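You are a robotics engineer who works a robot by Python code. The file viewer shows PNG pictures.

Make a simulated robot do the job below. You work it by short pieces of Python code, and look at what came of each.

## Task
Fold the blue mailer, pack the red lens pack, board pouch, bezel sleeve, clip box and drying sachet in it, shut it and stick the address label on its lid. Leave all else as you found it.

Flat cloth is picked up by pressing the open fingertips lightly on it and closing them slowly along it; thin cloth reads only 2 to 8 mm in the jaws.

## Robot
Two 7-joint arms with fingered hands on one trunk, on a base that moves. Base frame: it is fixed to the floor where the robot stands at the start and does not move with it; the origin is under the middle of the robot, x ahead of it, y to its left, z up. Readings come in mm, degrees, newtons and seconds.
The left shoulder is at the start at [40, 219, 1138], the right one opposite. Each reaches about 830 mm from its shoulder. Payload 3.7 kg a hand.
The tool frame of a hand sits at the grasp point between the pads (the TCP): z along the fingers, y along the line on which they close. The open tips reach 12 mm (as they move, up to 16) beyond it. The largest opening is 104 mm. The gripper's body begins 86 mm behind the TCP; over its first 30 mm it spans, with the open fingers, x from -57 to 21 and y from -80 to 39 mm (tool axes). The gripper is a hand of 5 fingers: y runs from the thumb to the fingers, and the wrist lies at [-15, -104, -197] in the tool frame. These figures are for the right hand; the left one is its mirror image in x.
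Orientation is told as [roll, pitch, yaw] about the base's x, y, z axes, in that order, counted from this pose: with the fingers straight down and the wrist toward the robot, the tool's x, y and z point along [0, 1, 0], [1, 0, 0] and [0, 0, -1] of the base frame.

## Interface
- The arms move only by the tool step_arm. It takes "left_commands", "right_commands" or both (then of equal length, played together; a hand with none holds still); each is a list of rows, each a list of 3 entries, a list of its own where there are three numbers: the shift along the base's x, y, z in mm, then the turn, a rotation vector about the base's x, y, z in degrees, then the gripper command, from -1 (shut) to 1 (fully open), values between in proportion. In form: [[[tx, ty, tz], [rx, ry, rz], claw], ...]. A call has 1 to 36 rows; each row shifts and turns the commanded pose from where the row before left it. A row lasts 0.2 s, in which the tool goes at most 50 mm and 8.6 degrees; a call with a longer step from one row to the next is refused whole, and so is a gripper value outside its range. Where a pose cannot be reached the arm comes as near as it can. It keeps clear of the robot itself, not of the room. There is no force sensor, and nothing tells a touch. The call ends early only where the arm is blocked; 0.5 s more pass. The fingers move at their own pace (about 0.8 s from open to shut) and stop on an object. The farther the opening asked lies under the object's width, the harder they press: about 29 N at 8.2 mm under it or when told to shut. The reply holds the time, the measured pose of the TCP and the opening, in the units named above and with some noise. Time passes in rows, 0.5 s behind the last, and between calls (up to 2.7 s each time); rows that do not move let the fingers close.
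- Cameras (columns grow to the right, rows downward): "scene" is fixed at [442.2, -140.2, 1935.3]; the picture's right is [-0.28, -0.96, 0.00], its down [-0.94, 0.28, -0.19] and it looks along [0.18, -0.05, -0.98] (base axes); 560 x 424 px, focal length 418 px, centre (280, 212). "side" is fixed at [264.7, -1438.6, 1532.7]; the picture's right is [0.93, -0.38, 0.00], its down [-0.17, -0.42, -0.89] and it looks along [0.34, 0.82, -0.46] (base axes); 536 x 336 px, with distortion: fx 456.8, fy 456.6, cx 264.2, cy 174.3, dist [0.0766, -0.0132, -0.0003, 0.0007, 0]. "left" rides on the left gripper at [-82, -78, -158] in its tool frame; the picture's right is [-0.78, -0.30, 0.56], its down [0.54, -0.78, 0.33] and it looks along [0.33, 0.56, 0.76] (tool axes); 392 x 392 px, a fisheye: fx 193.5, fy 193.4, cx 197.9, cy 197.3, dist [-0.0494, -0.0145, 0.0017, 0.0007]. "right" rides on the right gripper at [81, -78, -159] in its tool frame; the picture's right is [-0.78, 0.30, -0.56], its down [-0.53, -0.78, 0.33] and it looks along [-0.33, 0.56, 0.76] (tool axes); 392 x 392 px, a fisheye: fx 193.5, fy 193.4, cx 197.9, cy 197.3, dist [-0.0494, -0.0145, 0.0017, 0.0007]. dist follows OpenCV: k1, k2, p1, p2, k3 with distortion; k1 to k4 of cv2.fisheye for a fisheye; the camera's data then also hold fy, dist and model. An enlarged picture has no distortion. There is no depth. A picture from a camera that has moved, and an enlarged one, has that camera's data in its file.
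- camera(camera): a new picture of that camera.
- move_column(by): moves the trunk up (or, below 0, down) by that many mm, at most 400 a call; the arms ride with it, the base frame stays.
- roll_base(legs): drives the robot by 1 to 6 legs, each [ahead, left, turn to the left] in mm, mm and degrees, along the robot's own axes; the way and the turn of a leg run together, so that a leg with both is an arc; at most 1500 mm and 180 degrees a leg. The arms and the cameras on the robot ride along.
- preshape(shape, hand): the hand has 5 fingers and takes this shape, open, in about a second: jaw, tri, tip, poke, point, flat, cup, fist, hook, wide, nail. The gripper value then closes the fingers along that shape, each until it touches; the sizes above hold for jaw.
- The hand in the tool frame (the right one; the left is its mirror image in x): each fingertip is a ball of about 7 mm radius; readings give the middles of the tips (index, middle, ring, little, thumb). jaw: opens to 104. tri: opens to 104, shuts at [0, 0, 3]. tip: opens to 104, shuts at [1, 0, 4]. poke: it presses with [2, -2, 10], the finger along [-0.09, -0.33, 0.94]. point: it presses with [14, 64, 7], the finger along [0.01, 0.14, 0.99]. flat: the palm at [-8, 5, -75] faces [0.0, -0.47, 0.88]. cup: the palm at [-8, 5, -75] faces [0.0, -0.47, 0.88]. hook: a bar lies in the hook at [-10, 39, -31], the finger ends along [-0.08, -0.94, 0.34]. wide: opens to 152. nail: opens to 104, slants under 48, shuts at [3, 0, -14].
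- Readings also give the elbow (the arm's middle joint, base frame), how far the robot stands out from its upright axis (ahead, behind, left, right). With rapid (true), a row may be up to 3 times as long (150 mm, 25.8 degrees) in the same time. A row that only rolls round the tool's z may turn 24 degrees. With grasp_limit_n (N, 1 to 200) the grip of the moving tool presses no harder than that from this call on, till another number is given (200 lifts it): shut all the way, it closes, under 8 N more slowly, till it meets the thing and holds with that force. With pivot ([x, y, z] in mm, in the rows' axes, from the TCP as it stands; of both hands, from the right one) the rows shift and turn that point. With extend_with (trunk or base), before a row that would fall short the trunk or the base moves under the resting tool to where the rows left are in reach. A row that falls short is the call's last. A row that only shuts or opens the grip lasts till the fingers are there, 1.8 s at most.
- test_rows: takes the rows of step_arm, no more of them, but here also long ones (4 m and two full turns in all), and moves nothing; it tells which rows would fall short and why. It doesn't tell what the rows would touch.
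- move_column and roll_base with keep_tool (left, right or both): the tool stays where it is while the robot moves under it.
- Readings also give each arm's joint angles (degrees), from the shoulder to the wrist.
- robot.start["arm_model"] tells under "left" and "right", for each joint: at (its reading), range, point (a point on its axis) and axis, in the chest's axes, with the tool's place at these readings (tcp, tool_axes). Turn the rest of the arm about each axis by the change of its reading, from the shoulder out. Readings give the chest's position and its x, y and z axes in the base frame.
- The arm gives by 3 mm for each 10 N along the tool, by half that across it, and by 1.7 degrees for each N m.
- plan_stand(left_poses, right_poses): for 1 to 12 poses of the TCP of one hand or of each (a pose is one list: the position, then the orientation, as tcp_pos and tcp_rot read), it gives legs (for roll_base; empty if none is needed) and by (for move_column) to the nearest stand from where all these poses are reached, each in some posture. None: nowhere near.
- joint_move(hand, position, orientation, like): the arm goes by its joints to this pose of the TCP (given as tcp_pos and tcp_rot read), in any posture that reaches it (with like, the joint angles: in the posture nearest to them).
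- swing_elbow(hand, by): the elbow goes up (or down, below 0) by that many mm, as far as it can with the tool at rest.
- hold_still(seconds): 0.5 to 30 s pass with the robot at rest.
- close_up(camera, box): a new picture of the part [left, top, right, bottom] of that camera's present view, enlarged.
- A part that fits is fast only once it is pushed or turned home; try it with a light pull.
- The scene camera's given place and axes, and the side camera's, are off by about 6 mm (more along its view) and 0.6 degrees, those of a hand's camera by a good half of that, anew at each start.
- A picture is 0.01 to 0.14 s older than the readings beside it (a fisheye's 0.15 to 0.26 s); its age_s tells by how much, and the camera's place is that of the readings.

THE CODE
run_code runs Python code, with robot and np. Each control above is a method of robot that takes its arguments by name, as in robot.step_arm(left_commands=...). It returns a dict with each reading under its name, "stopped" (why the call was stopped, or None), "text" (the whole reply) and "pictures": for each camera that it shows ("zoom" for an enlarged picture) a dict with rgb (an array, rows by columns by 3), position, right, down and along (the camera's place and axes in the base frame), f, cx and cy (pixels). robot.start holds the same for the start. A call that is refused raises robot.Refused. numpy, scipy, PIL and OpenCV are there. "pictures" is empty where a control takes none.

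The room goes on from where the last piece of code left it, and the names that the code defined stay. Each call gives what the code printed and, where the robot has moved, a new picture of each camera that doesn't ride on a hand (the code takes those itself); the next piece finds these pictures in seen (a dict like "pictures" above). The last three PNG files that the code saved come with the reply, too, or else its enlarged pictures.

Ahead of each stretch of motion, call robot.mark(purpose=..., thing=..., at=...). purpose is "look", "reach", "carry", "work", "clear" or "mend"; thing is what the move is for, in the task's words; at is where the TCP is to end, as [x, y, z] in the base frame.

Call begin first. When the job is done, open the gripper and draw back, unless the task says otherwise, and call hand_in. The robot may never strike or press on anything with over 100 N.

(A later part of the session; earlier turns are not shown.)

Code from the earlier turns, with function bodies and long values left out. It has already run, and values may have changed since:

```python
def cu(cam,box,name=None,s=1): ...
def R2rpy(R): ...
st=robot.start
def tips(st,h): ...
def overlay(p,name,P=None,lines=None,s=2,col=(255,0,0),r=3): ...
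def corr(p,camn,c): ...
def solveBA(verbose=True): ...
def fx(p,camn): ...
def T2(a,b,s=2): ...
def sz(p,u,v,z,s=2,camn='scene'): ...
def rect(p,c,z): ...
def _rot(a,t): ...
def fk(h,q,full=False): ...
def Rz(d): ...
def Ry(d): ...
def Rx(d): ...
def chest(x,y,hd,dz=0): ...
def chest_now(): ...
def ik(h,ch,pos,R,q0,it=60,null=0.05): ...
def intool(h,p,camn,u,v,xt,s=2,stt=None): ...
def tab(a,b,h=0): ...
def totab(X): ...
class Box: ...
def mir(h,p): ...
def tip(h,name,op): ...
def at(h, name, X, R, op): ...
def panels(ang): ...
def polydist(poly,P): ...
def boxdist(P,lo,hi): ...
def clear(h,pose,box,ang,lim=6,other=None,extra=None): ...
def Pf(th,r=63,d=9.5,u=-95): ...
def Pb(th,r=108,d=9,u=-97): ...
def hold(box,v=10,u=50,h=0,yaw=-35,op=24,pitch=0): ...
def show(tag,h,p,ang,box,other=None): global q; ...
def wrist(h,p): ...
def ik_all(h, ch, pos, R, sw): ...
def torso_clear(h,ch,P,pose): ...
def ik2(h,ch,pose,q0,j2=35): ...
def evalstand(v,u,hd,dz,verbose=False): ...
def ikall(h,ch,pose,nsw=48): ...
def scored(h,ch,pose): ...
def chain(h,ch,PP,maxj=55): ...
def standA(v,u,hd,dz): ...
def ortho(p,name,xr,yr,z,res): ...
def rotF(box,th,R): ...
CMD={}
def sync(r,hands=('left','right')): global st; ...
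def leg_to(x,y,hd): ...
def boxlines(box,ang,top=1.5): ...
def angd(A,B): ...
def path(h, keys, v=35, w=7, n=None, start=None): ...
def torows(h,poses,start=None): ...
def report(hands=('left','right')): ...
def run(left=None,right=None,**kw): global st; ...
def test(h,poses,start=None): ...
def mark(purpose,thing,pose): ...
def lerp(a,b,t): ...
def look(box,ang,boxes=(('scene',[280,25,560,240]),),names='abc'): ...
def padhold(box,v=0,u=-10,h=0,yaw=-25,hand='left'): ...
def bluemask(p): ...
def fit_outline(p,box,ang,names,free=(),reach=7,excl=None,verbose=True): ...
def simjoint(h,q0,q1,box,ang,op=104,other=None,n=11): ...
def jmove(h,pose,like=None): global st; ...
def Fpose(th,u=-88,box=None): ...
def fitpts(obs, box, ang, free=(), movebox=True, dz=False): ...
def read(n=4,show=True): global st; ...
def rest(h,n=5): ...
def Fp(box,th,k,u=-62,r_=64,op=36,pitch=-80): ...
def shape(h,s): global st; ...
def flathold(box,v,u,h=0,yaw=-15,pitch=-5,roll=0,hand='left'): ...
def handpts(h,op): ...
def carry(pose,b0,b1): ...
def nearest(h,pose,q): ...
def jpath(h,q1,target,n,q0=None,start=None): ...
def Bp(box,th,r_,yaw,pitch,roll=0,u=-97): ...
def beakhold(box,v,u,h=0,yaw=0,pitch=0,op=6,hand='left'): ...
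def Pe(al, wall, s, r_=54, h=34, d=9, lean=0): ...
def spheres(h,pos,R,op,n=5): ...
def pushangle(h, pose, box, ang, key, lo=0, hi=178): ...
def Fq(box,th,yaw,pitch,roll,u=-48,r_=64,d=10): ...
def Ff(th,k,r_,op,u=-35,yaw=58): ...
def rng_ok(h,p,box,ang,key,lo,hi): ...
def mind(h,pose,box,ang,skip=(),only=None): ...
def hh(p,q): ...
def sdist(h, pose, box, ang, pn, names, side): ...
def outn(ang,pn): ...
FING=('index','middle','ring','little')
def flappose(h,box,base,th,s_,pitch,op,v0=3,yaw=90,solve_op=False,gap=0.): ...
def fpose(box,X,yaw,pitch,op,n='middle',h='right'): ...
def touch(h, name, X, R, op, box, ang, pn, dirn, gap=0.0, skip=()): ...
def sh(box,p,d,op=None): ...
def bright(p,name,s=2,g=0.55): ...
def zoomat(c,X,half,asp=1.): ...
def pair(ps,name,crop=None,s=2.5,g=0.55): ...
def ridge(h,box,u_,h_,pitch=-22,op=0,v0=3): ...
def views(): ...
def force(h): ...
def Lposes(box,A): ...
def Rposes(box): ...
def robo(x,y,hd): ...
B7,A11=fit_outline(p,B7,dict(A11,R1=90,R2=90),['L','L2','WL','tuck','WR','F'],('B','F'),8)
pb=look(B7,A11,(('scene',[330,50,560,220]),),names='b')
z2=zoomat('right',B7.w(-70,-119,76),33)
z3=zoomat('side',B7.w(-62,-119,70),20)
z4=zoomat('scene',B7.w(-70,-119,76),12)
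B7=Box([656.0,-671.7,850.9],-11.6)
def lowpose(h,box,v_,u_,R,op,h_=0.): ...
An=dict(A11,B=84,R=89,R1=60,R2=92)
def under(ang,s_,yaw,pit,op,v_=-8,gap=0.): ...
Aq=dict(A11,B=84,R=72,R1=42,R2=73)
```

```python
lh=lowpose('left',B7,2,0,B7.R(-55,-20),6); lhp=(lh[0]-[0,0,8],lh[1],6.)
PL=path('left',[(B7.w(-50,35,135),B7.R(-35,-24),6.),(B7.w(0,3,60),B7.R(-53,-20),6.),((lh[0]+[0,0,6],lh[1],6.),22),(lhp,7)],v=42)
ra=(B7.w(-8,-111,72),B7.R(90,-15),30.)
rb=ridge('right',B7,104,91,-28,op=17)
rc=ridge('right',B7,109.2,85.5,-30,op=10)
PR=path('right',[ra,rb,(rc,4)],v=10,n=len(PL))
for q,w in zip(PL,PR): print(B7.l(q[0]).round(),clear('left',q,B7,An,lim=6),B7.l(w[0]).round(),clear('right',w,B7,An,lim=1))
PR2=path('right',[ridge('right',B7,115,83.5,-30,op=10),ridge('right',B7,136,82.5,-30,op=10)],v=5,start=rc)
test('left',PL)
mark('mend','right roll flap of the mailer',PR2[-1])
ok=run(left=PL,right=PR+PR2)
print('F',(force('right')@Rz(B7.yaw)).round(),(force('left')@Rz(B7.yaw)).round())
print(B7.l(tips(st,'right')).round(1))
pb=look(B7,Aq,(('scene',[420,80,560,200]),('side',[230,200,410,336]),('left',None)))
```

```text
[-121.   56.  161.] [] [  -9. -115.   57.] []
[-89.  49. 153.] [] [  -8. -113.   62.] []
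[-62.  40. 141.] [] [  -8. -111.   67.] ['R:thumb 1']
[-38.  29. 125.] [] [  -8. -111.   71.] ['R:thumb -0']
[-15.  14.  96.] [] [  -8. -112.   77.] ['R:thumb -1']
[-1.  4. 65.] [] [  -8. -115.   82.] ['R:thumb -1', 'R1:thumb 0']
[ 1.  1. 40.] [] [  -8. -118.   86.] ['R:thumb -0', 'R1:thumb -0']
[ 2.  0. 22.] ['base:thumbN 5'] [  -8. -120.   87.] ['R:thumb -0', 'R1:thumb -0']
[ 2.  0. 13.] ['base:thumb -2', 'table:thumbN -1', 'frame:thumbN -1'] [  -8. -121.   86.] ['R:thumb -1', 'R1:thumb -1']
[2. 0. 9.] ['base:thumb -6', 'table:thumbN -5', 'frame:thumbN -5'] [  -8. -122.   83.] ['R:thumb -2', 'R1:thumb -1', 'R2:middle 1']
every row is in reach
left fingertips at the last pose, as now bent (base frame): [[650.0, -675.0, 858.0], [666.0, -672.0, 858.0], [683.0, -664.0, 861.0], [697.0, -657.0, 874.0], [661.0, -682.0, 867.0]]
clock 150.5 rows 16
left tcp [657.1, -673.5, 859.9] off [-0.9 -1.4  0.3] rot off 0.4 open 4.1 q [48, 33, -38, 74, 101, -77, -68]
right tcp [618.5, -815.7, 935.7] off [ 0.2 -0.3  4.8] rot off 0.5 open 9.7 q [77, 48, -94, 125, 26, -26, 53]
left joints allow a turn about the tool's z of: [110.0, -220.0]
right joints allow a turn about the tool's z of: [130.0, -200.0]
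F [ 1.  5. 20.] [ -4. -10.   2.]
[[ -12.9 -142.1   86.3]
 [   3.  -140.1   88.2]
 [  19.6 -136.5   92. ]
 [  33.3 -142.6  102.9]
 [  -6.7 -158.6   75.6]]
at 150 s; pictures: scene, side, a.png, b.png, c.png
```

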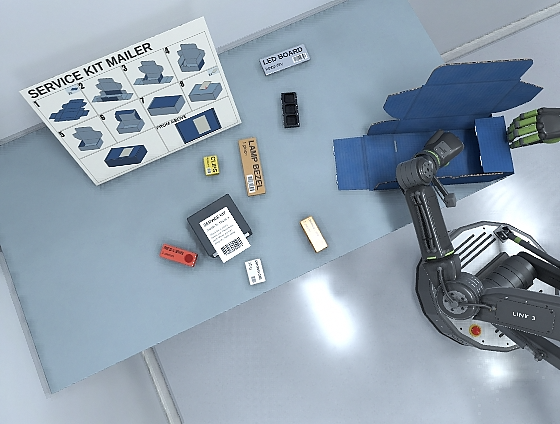

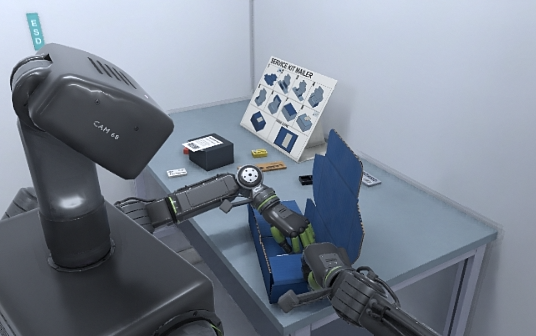

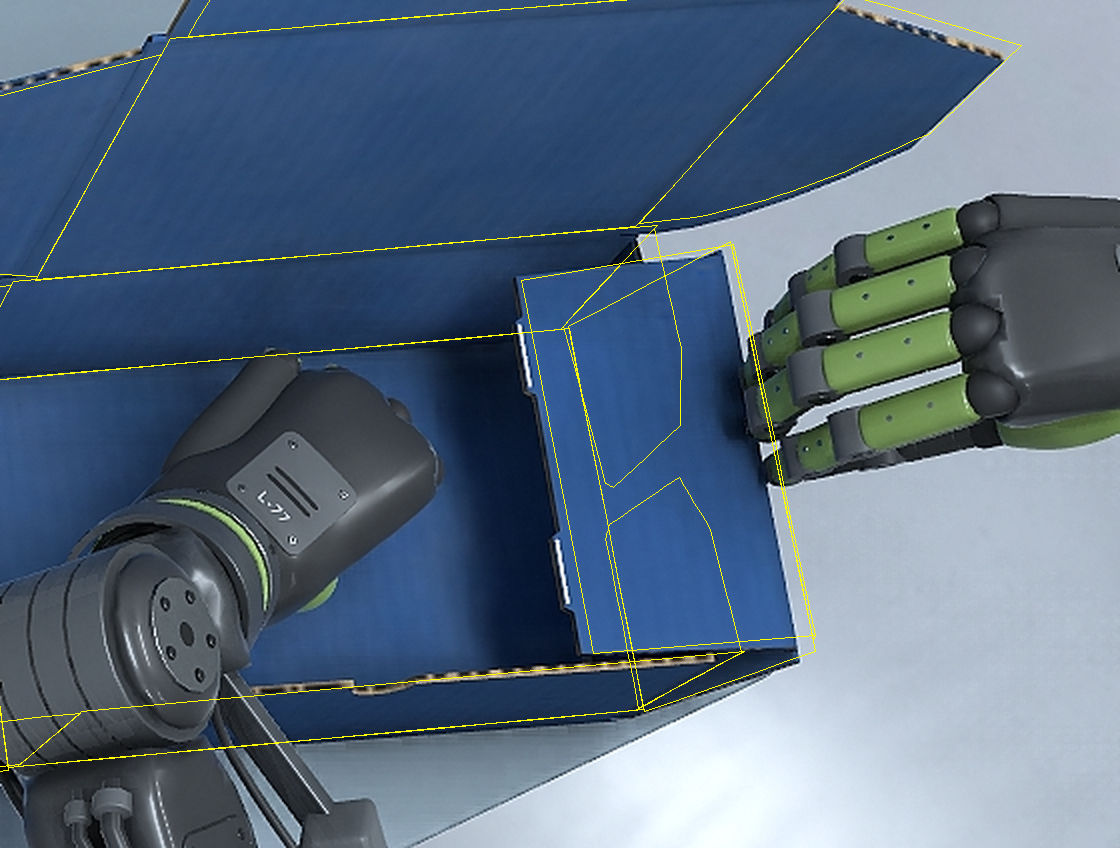

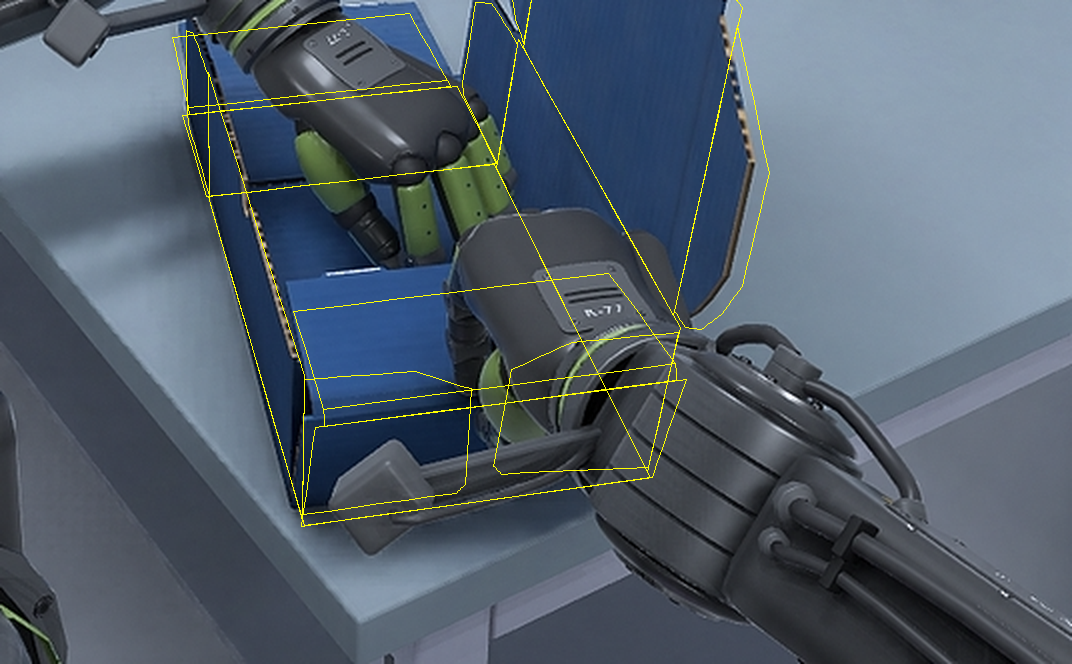

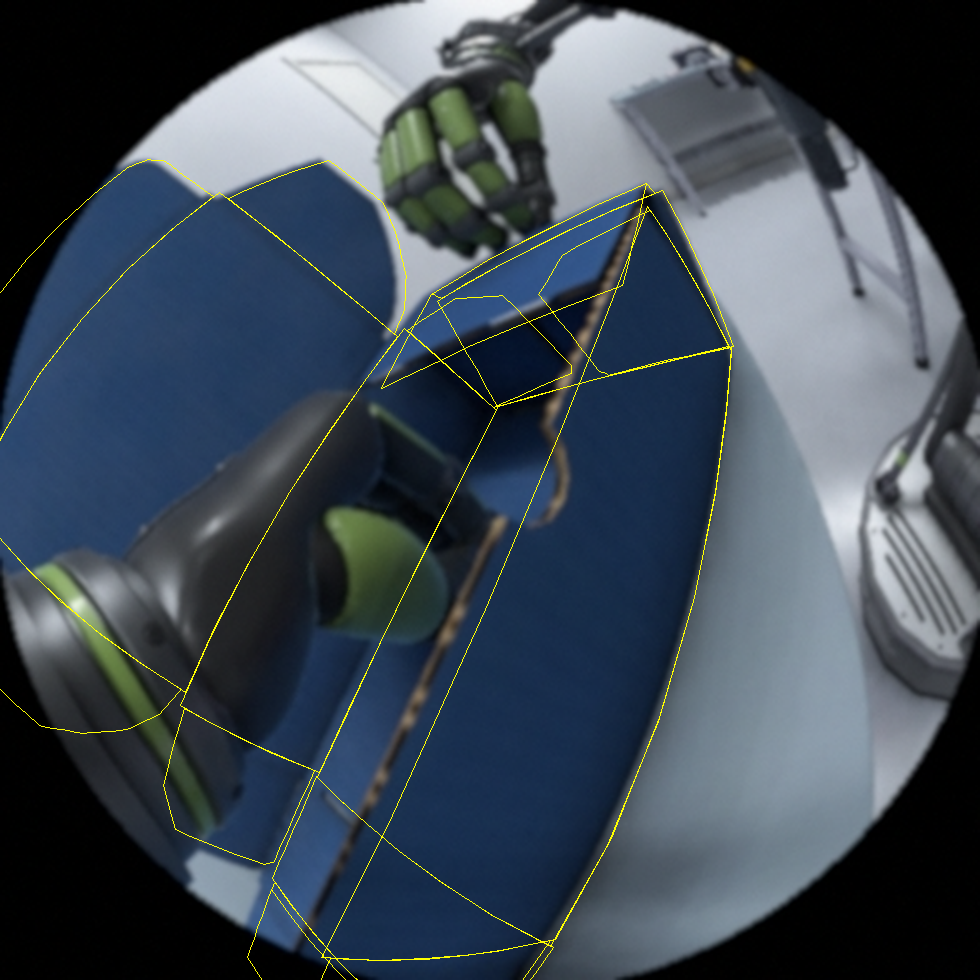

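```python
p=fx(cu('scene',[330,50,560,220]),'scene')
B8,A13=fit_outline(p,Box(B7.w(-2,8,0),B7.yaw-1),dict(Aq,B=85),['L','L2','WL','tuck','WR'],('B',),14)
overlay(p,'a.png',lines=boxlines(B8,A13,0),s=2)
B8,A13=fitpts([(pb[0],515,279,2,'R2',2),(pb[0],580,655,2,'R2',3),(pb[0],723,252,2,'R2',1),(pb[0],797,651,2,'R2',0),(pb[1],288,282,2,'R2',3),(pb[1],304,418,2,'R',3),(pb[0],712,660,2,'F',3),(pb[0],637,237,2,'B',3)],B8,A13,('R','R1','R2','F'),movebox=False)
overlay(pb[0],'b.png',lines=boxlines(B8,A13,0),s=2); overlay(pb[1],'c.png',lines=boxlines(B8,A13,0),s=2)
print(B8.l(tips(st,'right')).round(1)); print(B8.l(tips(st,'left')).round(1))
```

```text
fit [657.59, -661.49, -12.74, 84.81] n 136 med 0.47
fit [657.6, -661.5, -12.7, 69.7, 36.9, 74.0, 90.8] res [ 0.8 -0.2  0.8  0.  -0.8  1.6 -1.1 -1.4 -1.1  1.8 -0.8 -0.6  0.2 -0.  -0.4  0.1  0.  -0.   0. ]
[[  -9.4 -152.6   86.3]
 [   6.5 -150.3   88.2]
 [  23.  -146.4   92. ]
 [  36.8 -152.2  102.9]
 [  -2.8 -169.    75.6]]
[[ -3.5 -15.4   8.5]
 [ 13.1  -7.8   8.8]
 [ 29.4  -2.5  12.5]
 [ 41.3   7.8  24.5]
 [  6.2 -17.2  17.3]]
at 150 s; pictures: a.png, b.png, c.png
```

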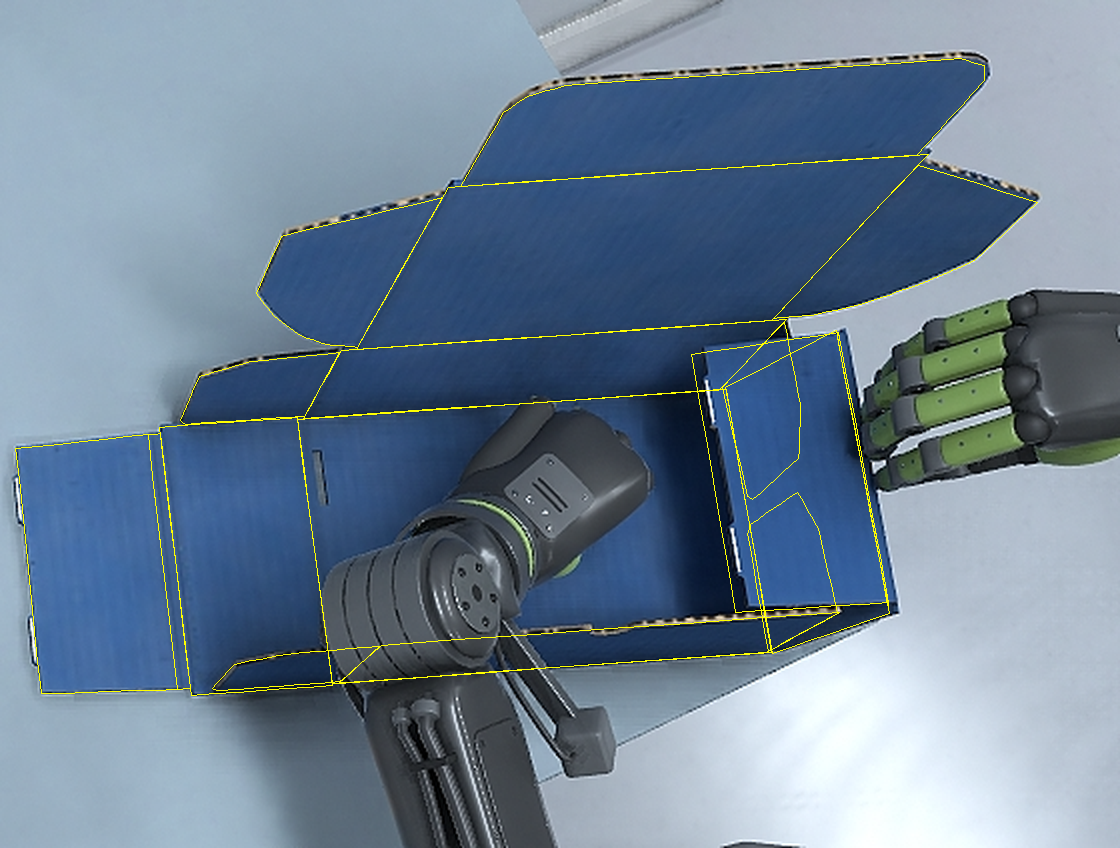

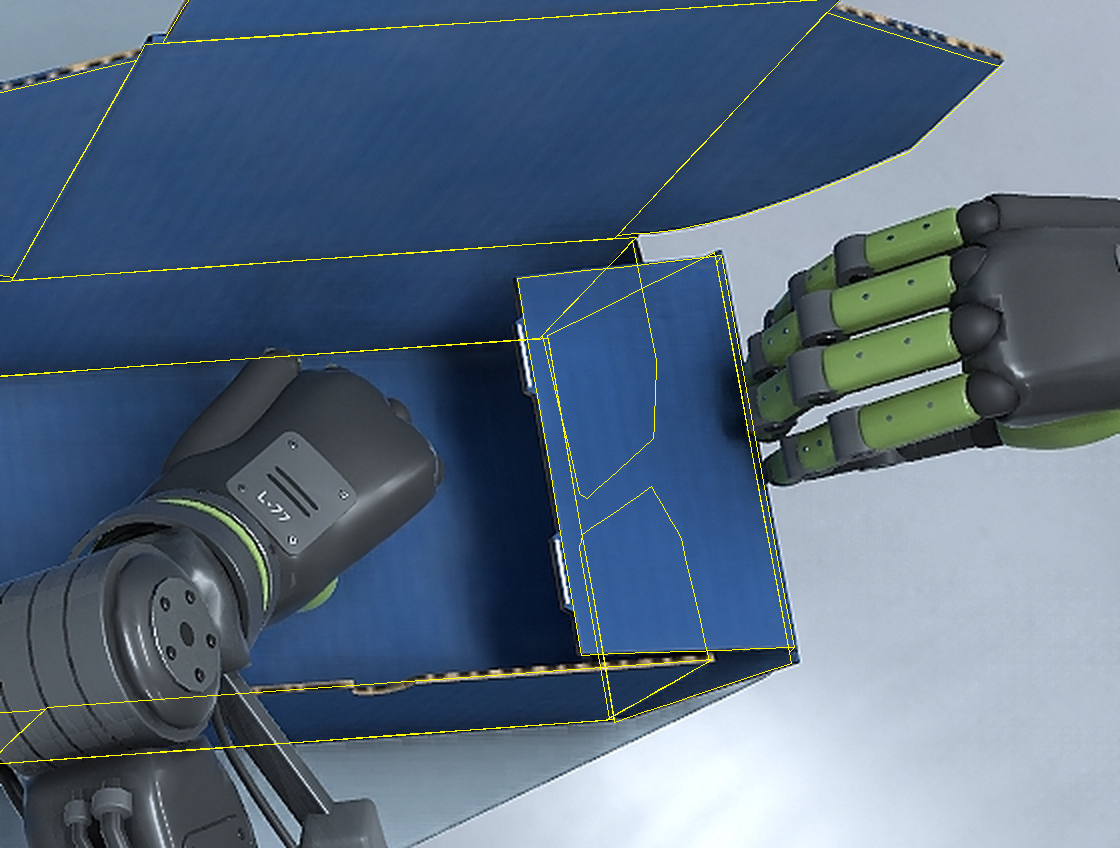

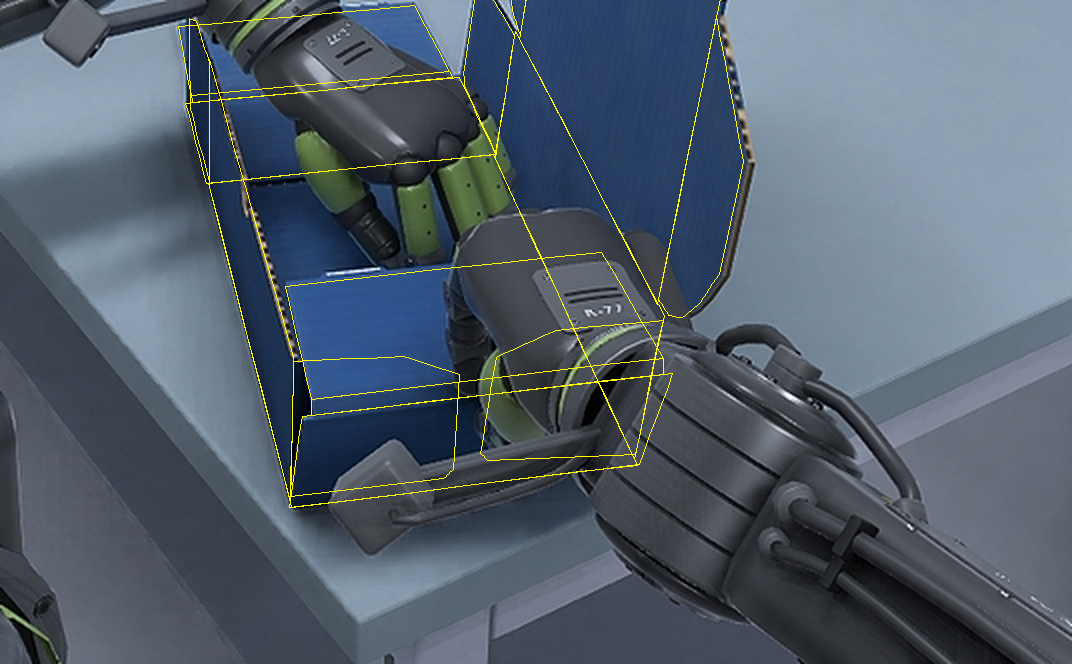

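```python
B7=B8
yw,pt,opn=-80,-50,36
u0,d=under(A13,66,yw,pt,opn,-4,gap=3); print(d,B8.l(u0[0]))
u0a=sh(B8,u0,(0,30,-3))
stages=[(70,37,68),(80,42,48),(90,45,28),(90,45,16)]
UL=[under(dict(A13,R=a,R1=b,R2=c),65 if i<2 else 63,yw,pt,opn,-4)[0] for i,(a,b,c) in enumerate(stages)]
def hinge2(ang): q=panels(ang)['R2']; return (q[0]+q[1])/2
UR=[CMD['right']]
for (a,b,c),pit in zip(stages[1:],(-39,-48,-48)):
    H2=hinge2(dict(A13,R=a,R1=b,R2=c)); UR.append(ridge('right',B8,-(H2[1]+0.3),H2[2]+3,pit,op=10,v0=6))
PL=path('left',[(B8.w(5,-12,35),B8.R(-60,-24),12.),(B8.w(3,-45,68),B8.R(-74,-40),30.),u0a,(u0,12)],v=22)
for q in PL: print(B8.l(q[0]).round(),round(q[2]),clear('left',q,B8,A13,lim=6),round(hh(CMD['right'],q)))
for q,w,s_ in zip(UL,UR,stages): print(s_,B8.l(q[0]).round(),B8.l(w[0]).round(),clear('left',q,B8,dict(A13,R=s_[0],R1=s_[1],R2=s_[2]),lim=5),round(hh(w,q)))
test('left',PL+UL)
```

```text
24.5 [ -1.5 -95.5  74.5]
[  5. -11.  30.] 11 [] 102
[  5. -16.  45.] 16 [] 96
[  5. -26.  57.] 22 [] 85
[  4. -39.  66.] 28 ['R2:index 5'] 70
[  2. -50.  69.] 32 ['R2:index -4'] 56
[ -1. -62.  71.] 36 ['R2:middle 1'] 44
[ -2. -73.  72.] 36 ['R2:middle 2'] 33
[ -2. -84.  74.] 36 ['R2:middle 3'] 22
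[ -2. -96.  75.] 36 ['R2:thumb 3'] 12
(70, 37, 68) [ -2. -94.  87.] [  -4. -159.   80.] ['R2:thumb -0'] 10
(80, 42, 48) [ -2. -79.  97.] [  -5. -143.   80.] ['R2:thumb -0'] 15
(90, 45, 28) [ -2. -66. 106.] [  -5. -128.   78.] ['R2:thumb -0'] 19
(90, 45, 16) [ -2. -70. 123.] [  -5. -128.   78.] ['R2:thumb -0'] 21
every row is in reach
left fingertips at the last pose, as now bent (base frame): [[633.0, -730.0, 973.0], [650.0, -734.0, 976.0], [667.0, -738.0, 982.0], [682.0, -731.0, 991.0], [640.0, -733.0, 985.0]]
at 150 s; pictures: scene, side
```

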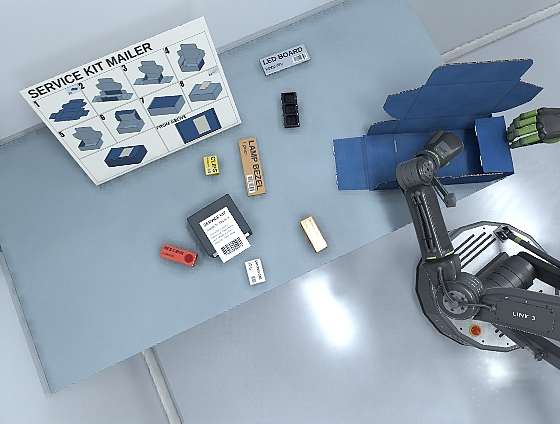

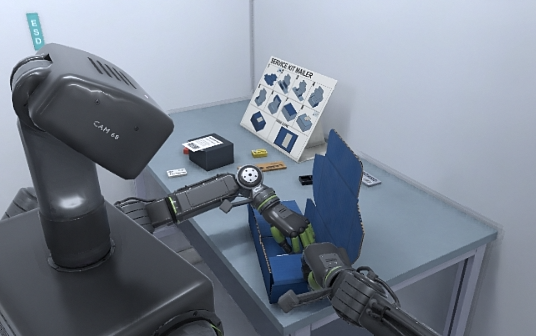

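```python
PL=path('left',[(B8.w(5,-8,42),B8.R(-61,-26),16.),(B8.w(3,-28,80),B8.R(-74,-42),36.),(B8.w(-1,-62,84),B8.R(yw,pt),36.),((B8.w(-1.5,-82,80),B8.R(yw,pt),36.),14),(u0,10)],v=24)
for q in PL: print(B8.l(q[0]).round(),round(q[2]),clear('left',q,B8,A13,lim=6),round(hh(CMD['right'],q)))
ok=run(left=PL)
print('F',(force('right')@Rz(B8.yaw)).round(),(force('left')@Rz(B8.yaw)).round())
pb=look(B8,A13,(('scene',[420,80,560,200]),('side',[230,200,410,336]),('left',None)))
```

```text
[ 5. -8. 33.] 13 [] 105
[ 5. -9. 51.] 20 [] 103
[  4. -14.  66.] 29 [] 93
[  4. -23.  77.] 35 [] 78
[  2. -38.  82.] 36 [] 64
[ -1. -62.  84.] 36 [] 41
[ -1. -76.  82.] 36 [] 27
[ -2. -87.  78.] 36 ['R2:thumb 5'] 18
[ -2. -96.  75.] 36 ['R2:thumb 3'] 12
clock 153.5 rows 9
left tcp [634.0, -755.0, 925.3] off [-1.1 -0.7 -0.1] rot off 0.3 open 37.6 q [50, 19, -33, 56, 124, -100, -85]
right tcp [619.2, -815.3, 930.6] off [ 0.9  0.1 -0.3] rot off 0.3 open 9.7 q [76, 48, -94, 125, 26, -26, 54]
left joints allow a turn about the tool's z of: [30.0, -270.0]
F [ 5.  1. -1.] [-6. -4.  1.]
at 153 s; pictures: scene, side, a.png, b.png, c.png
```

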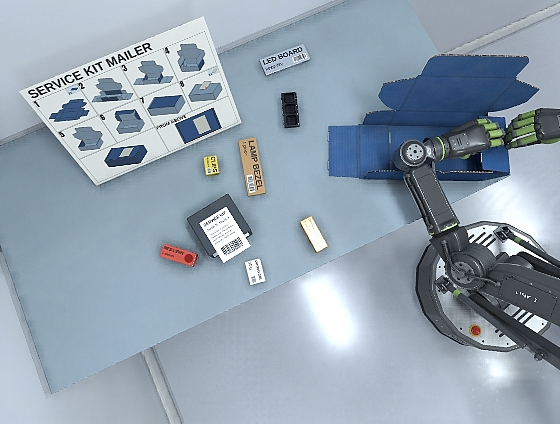

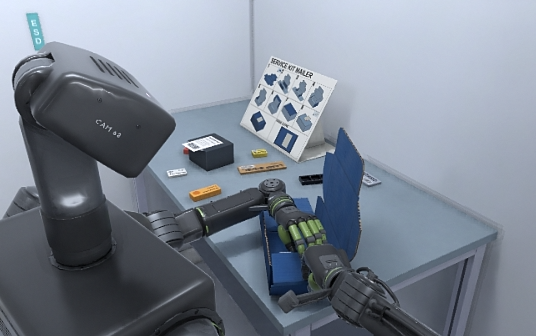

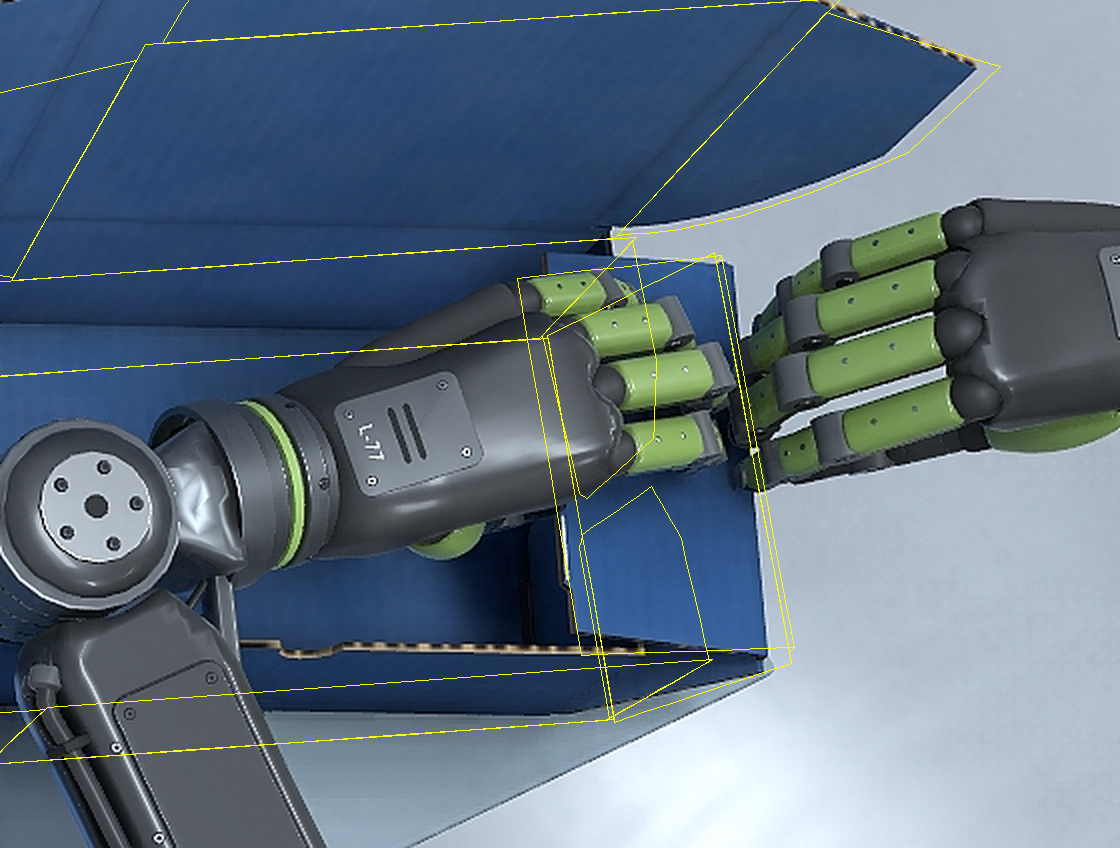

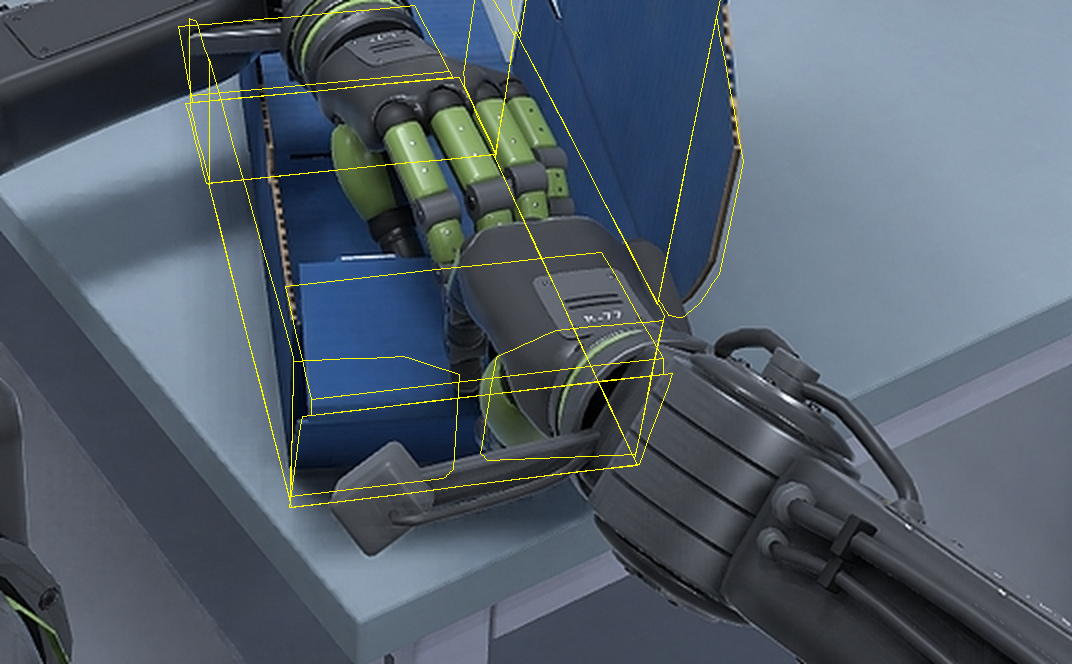

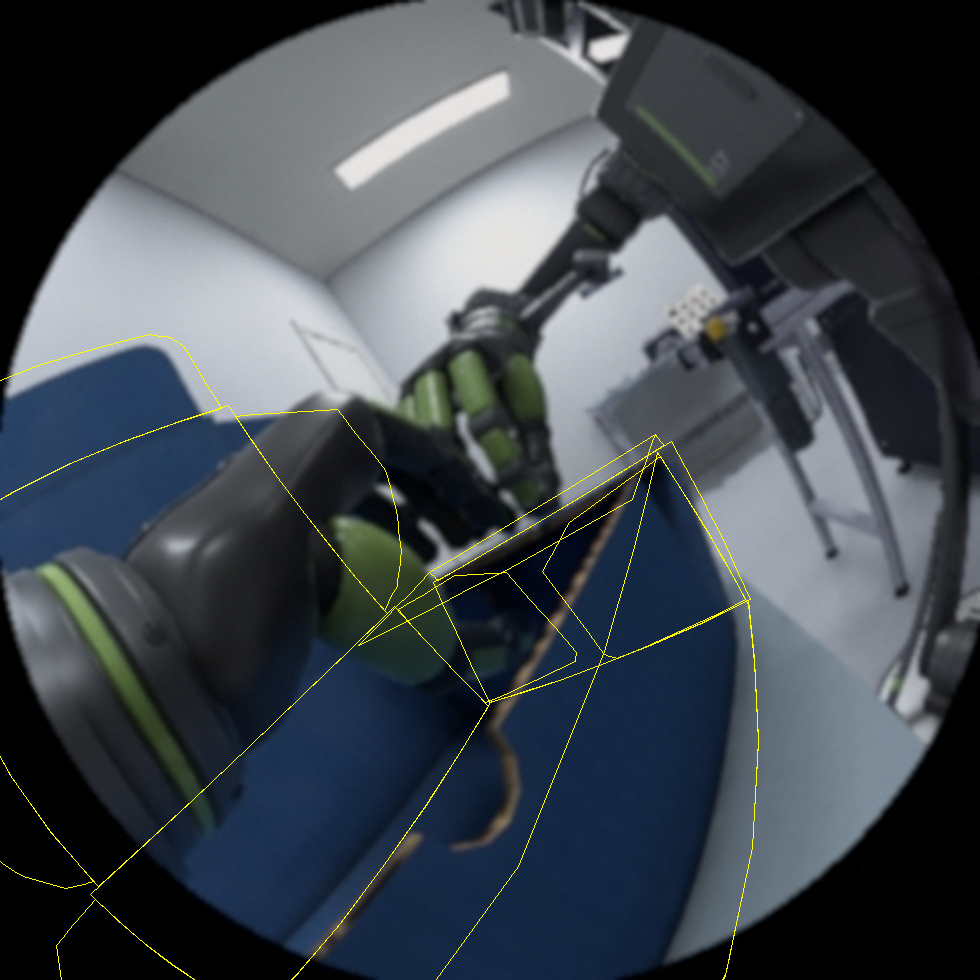

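```python
p=fx(cu('scene',[320,40,560,220]),'scene')
B9,A14=fit_outline(p,Box(B8.w(12,14,0),B8.yaw-6.5),dict(A13,B=85),['L','L2','WL','tuck','WR'],('B',),16)
B9,A14=fitpts([(pb[0],546,254,2,'R2',2),(pb[0],569,632,2,'R2',3),(pb[0],733,265,2,'R2',1),(pb[0],766,656,2,'R2',0),(pb[1],299,263,2,'R2',3),(pb[1],304,420,2,'R',3),(pb[0],642,652,2,'F',3),(pb[0],608,228,2,'B',3)],B9,A14,('R','R1','R2','F'),movebox=False)
overlay(p,'a.png',lines=boxlines(B9,A14,0),s=2)
overlay(pb[0],'b.png',lines=boxlines(B9,A14,0),s=2); overlay(pb[1],'c.png',lines=boxlines(B9,A14,0),s=2)
print(B9.l(tips(st,'right')).round(1)); print(B9.l(tips(st,'left')).round(1)); print(panels(A14)['R2'].round(1)); print(clear('left',CMD['left'],B9,A14,lim=10))
```

```text
fit [675.67, -648.43, -18.1, 84.73] n 137 med 0.47
fit [675.7, -648.4, -18.1, 56.4, 34.7, 78.4, 91.3] res [ 0.1  0.1  2.2  0.3 -1.2  0.4 -0.7  0.  -0.2  1.3 -2.8 -0.9  0.1 -0.   0.4  0.9  0.  -0.   0.1]
[[  -8.9 -164.8   82.2]
 [   7.5 -162.    82.3]
 [  24.1 -161.1   86.7]
 [  38.4 -165.4   97.5]
 [   0.3 -186.1   70.6]]
[[  -6.6 -134.4   91.4]
 [   9.7 -129.1   91.2]
 [  24.8 -122.1   94.6]
 [  35.9 -111.1  103.2]
 [ -10.4 -100.4   52.7]]
[[ -74.  -165.    70.5]
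 [  74.  -165.    70.5]
 [  71.   -91.2   84.1]
 [ -71.   -91.2   84.1]]
['F:wrist 3', 'FL:wrist 7', 'FR:thumb 10', 'R2:middle 5']
at 153 s; pictures: a.png, b.png, c.png
```

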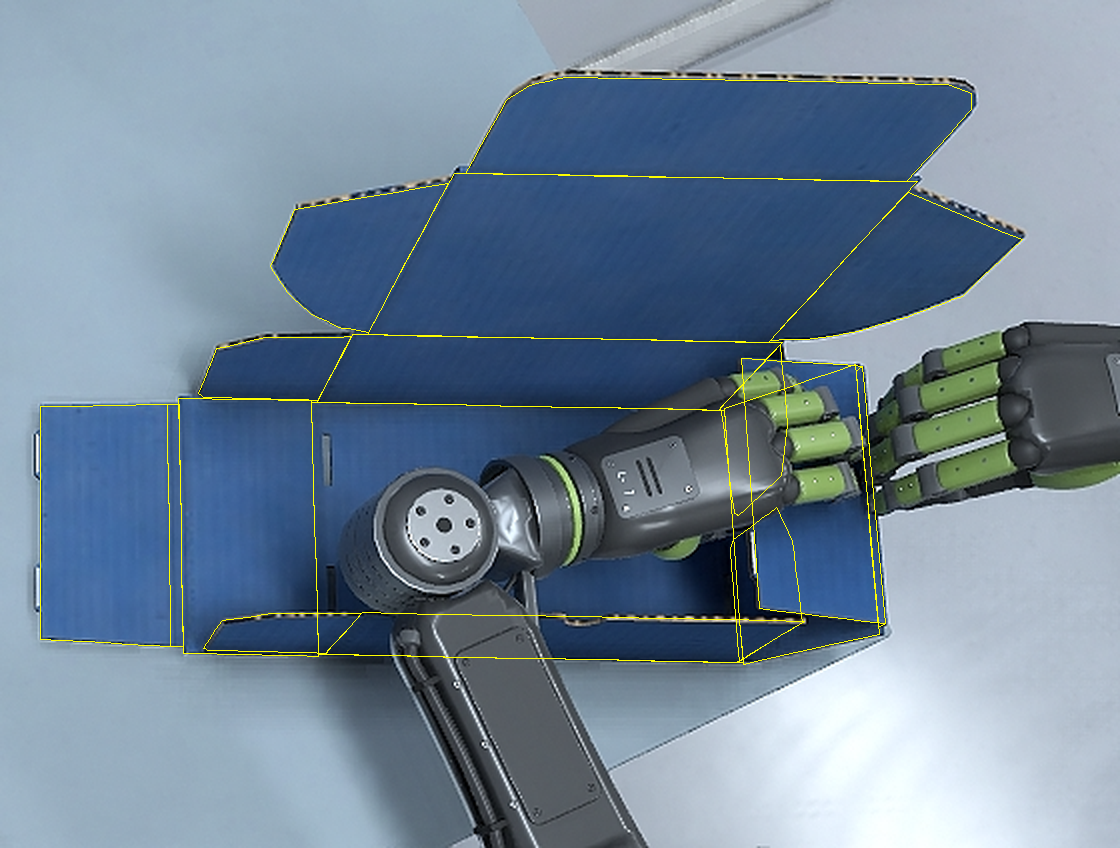

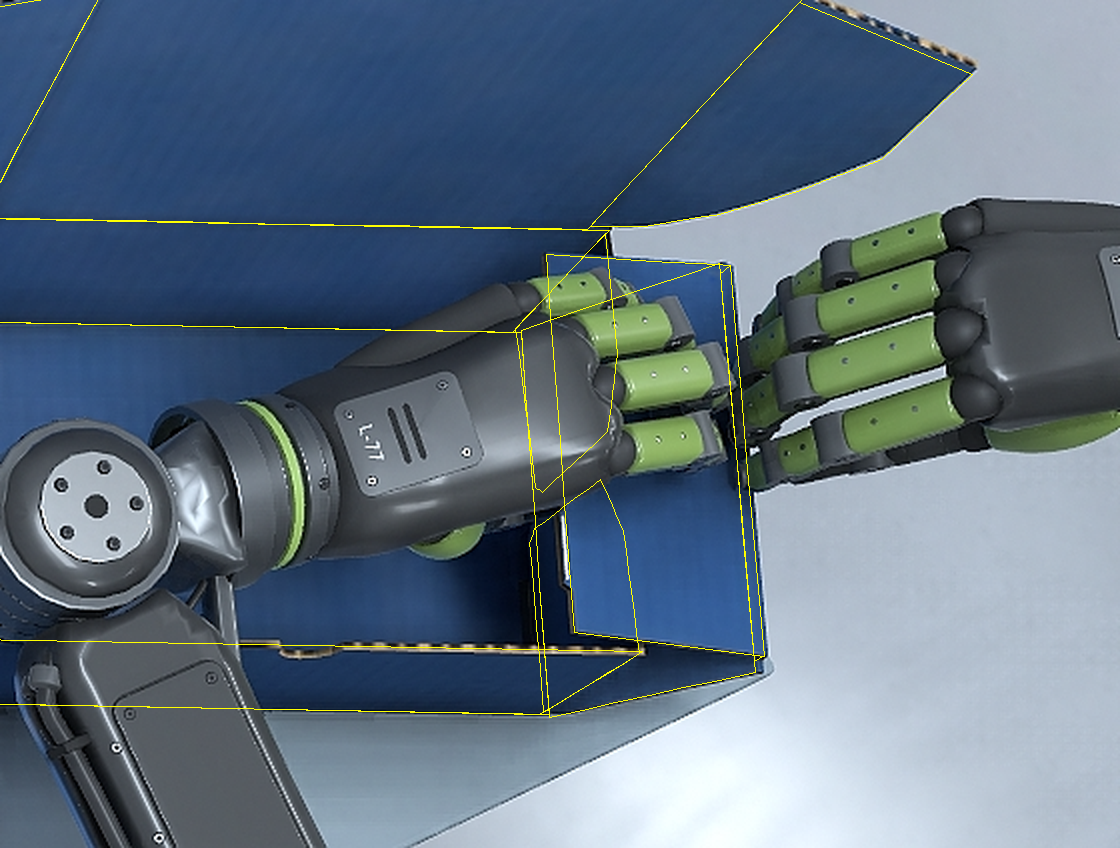

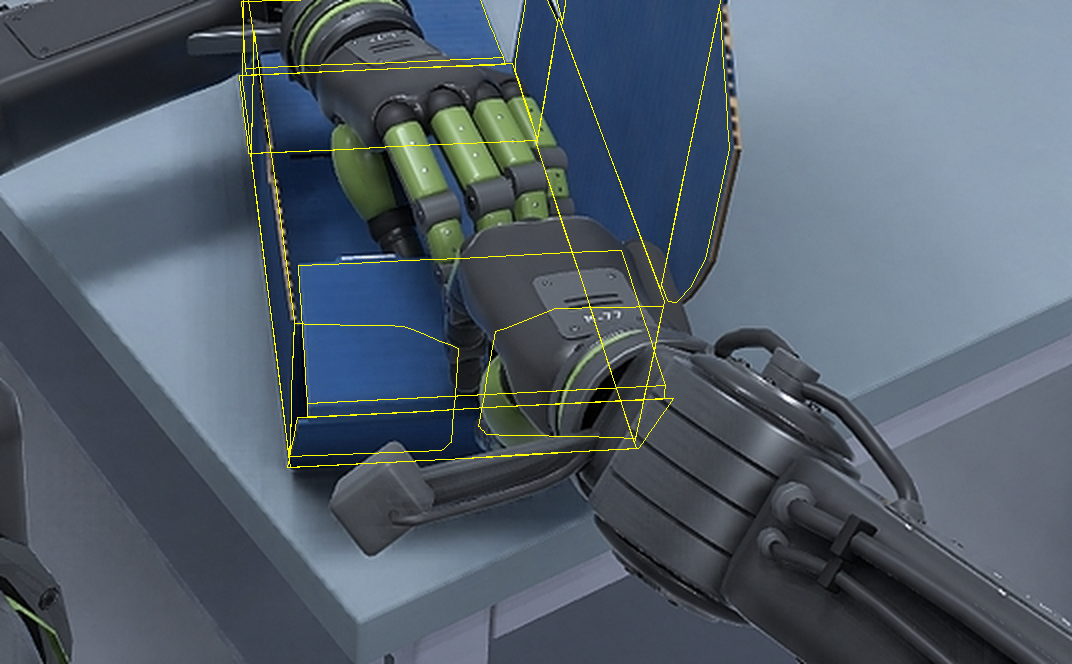

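```python
print(B9.l(CMD['left'][0]).round(),R2rpy(CMD['left'][1]).round())
lh=beakhold(B9,14,52,0,-20,0); lhp=(lh[0]-[0,0,9],lh[1],6.)
PL=path('left',[((B9.w(-4,-85,86),CMD['left'][1],36.),16),(B9.w(2,-40,88),B9.R(-62,-38),24.),(B9.w(10,30,62),B9.R(-32,-10),6.),(lh[0]+[0,0,8],lh[1],6.),(lhp,8)],v=30,w=8)
for q in PL: print(B9.l(q[0]).round(),round(q[2]),clear('left',q,B9,A14,lim=6),round(hh(CMD['right'],q)))
test('left',PL)
def endgrip(h,box,ang,al=45,below=6,sq=1.0,v0=-8,dH=(0,0)):
    # thumb on the ridge (normal al degrees above the flap's line), fingertips beyond the free edge
    S='R' if h=='right' else 'L'; sg=1 if h=='right' else -1
    poly=panels(ang)[S+'2']; a=((poly[0]+poly[1])/2)[1:]*[sg,1]+dH; e=((poly[2]+poly[3])/2-(poly[0]+poly[1])/2)[1:]*[sg,1]; e/=np.linalg.norm(e); n=np.array([-e[1],e[0]])
    T=a+9.5*(-e*np.cos(np.radians(al))+n*np.sin(np.radians(al))); Fc=a+e*(75+7.3-sq)-n*below
    d=Fc-T; op=np.linalg.norm(d)-14.5; pit=-np.degrees(np.arctan2(d[1],d[0]))-0.9
    return at(h,'thumb',box.w(v0,sg*T[0],T[1]),box.R(sg*90,pit),op),pit
for ang in (A14,dict(A14,R=72,R1=38,R2=58),dict(A14,R=90,R1=42,R2=42),dict(A14,R=90,R1=42,R2=24)):
    q,pit=endgrip('right',B9,ang,al=25,below=3); print(round(pit),round(q[2],1),B9.l(q[0]).round(),clear('right',q,B9,ang,lim=5,other=lhp))
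```

```text
[  -6. -113.   75.] [  0. -50. -93.]
[  -5. -102.   81.] 36 [] 19
[ -4. -89.  85.] 36 [] 31
[ -3. -74.  87.] 34 [] 46
[ -0. -55.  88.] 29 [] 65
[  2. -39.  88.] 24 [] 83
[  4. -26.  87.] 20 [] 98
[  5. -13.  85.] 16 [] 113
[ 6. -2. 81.] 12 [] 126
[ 7.  9. 76.] 9 [] 136
[ 8. 19. 70.] 7 [] 144
[10. 29. 63.] 6 [] 152
[12. 41. 48.] 6 [] 162
[14. 51. 28.] 6 [] 169
[14. 52. 17.] 6 ['base:middleN 3', 'table:middleN 5', 'frame:middleN 5'] 164
[14. 52.  9.] 6 ['base:middle -2', 'table:middleN -2', 'frame:middleN -2'] 162
[14. 52.  5.] 6 ['base:middle -6', 'table:middleN -6', 'frame:middleN -6'] 161
every row is in reach
left fingertips at the last pose, as now bent (base frame): [[719.0, -624.0, 853.0], [730.0, -611.0, 853.0], [740.0, -597.0, 857.0], [751.0, -588.0, 869.0], [683.0, -588.0, 854.0]]
-7 75.7 [  -8. -130.   81.] ['R:thumb 4', 'R1:thumb 0', 'R2:index -4']
-8 75.7 [  -8. -109.   90.] ['R:thumb 2', 'R1:thumb -0', 'R2:index -4']
-2 75.7 [ -8. -82.  89.] ['R:thumb -0', 'R1:thumb -1', 'R2:index -4']
-20 75.7 [ -8. -86. 100.] ['R:thumb -2', 'R1:thumb -2', 'R2:index -4']
at 153 s; pictures: scene, side
```

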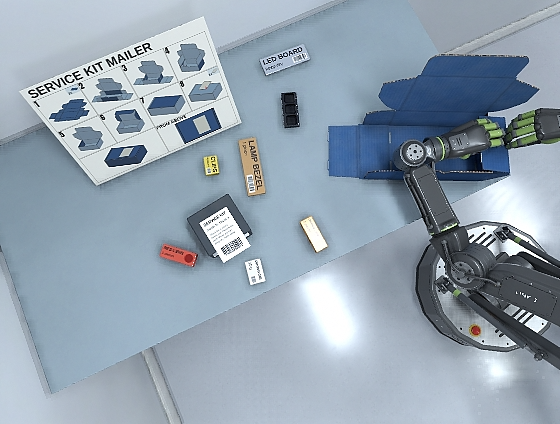

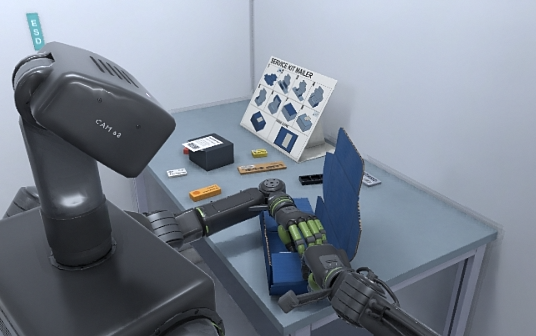

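```python
At=dict(A14,R=61,R1=38,R2=76)
g,pit=endgrip('right',B9,At,al=42,below=7,sq=0); print(pit,g[2],B9.l(g[0]))
pre=(g[0]+[0,0,24],g[1],90.)
up=(CMD['right'][0]+B9.w(0,2,14)-B9.w(0,0,0),B9.R(95,-26),24.)
PR=[CMD['right']]*9+path('right',[up,pre],v=12,n=7)
for q,w in zip(PL,PR): print(B9.l(w[0]).round(),round(w[2]),clear('right',w,B9,At,lim=3),round(hh(w,q)))
ok=run(left=PL,right=PR)
print('F',(force('left')@Rz(B9.yaw)).round())
pb=look(B9,At,(('scene',[420,80,560,200]),('side',[230,200,410,336]),('left',None)))
```

```text
2.6011400918778196 75.85258676011846 [  -8.  -121.3   79.6]
[  -3. -177.   80.] 10 ['R1:middleN -1', 'R2:middleN -1'] 19
[  -3. -177.   80.] 10 ['R1:middleN -1', 'R2:middleN -1'] 31
[  -3. -177.   80.] 10 ['R1:middleN -1', 'R2:middleN -1'] 46
[  -3. -177.   80.] 10 ['R1:middleN -1', 'R2:middleN -1'] 65
[  -3. -177.   80.] 10 ['R1:middleN -1', 'R2:middleN -1'] 83
[  -3. -177.   80.] 10 ['R1:middleN -1', 'R2:middleN -1'] 98
[  -3. -177.   80.] 10 ['R1:middleN -1', 'R2:middleN -1'] 113
[  -3. -177.   80.] 10 ['R1:middleN -1', 'R2:middleN -1'] 126
[  -3. -177.   80.] 10 ['R1:middleN -1', 'R2:middleN -1'] 136
[  -3. -175.   91.] 19 [] 139
[  -3. -173.   96.] 30 [] 139
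[  -3. -168.   99.] 41 [] 137
[  -4. -160.  101.] 52 [] 133
[  -5. -149.  102.] 64 [] 115
[  -6. -136.  103.] 77 [] 99
[  -8. -121.  104.] 90 [] 80
clock 157.1 rows 16
left tcp [702.9, -602.3, 865.0] off [-2.2  1.   9.1] rot off 0.3 open 6.7 q [60, 34, -50, 73, 79, -70, -34]
right tcp [630.3, -760.4, 954.2] off [-0.1  0.8 -0.3] rot off 0.4 open 91.0 q [104, 20, -103, 101, 81, -50, 37]
left joints allow a turn about the tool's z of: [50.0, -90.0]
right joints allow a turn about the tool's z of: [150.0, -120.0]
F [-16.   2.  30.]
at 157 s; pictures: scene, side, a.png, b.png, c.png
```

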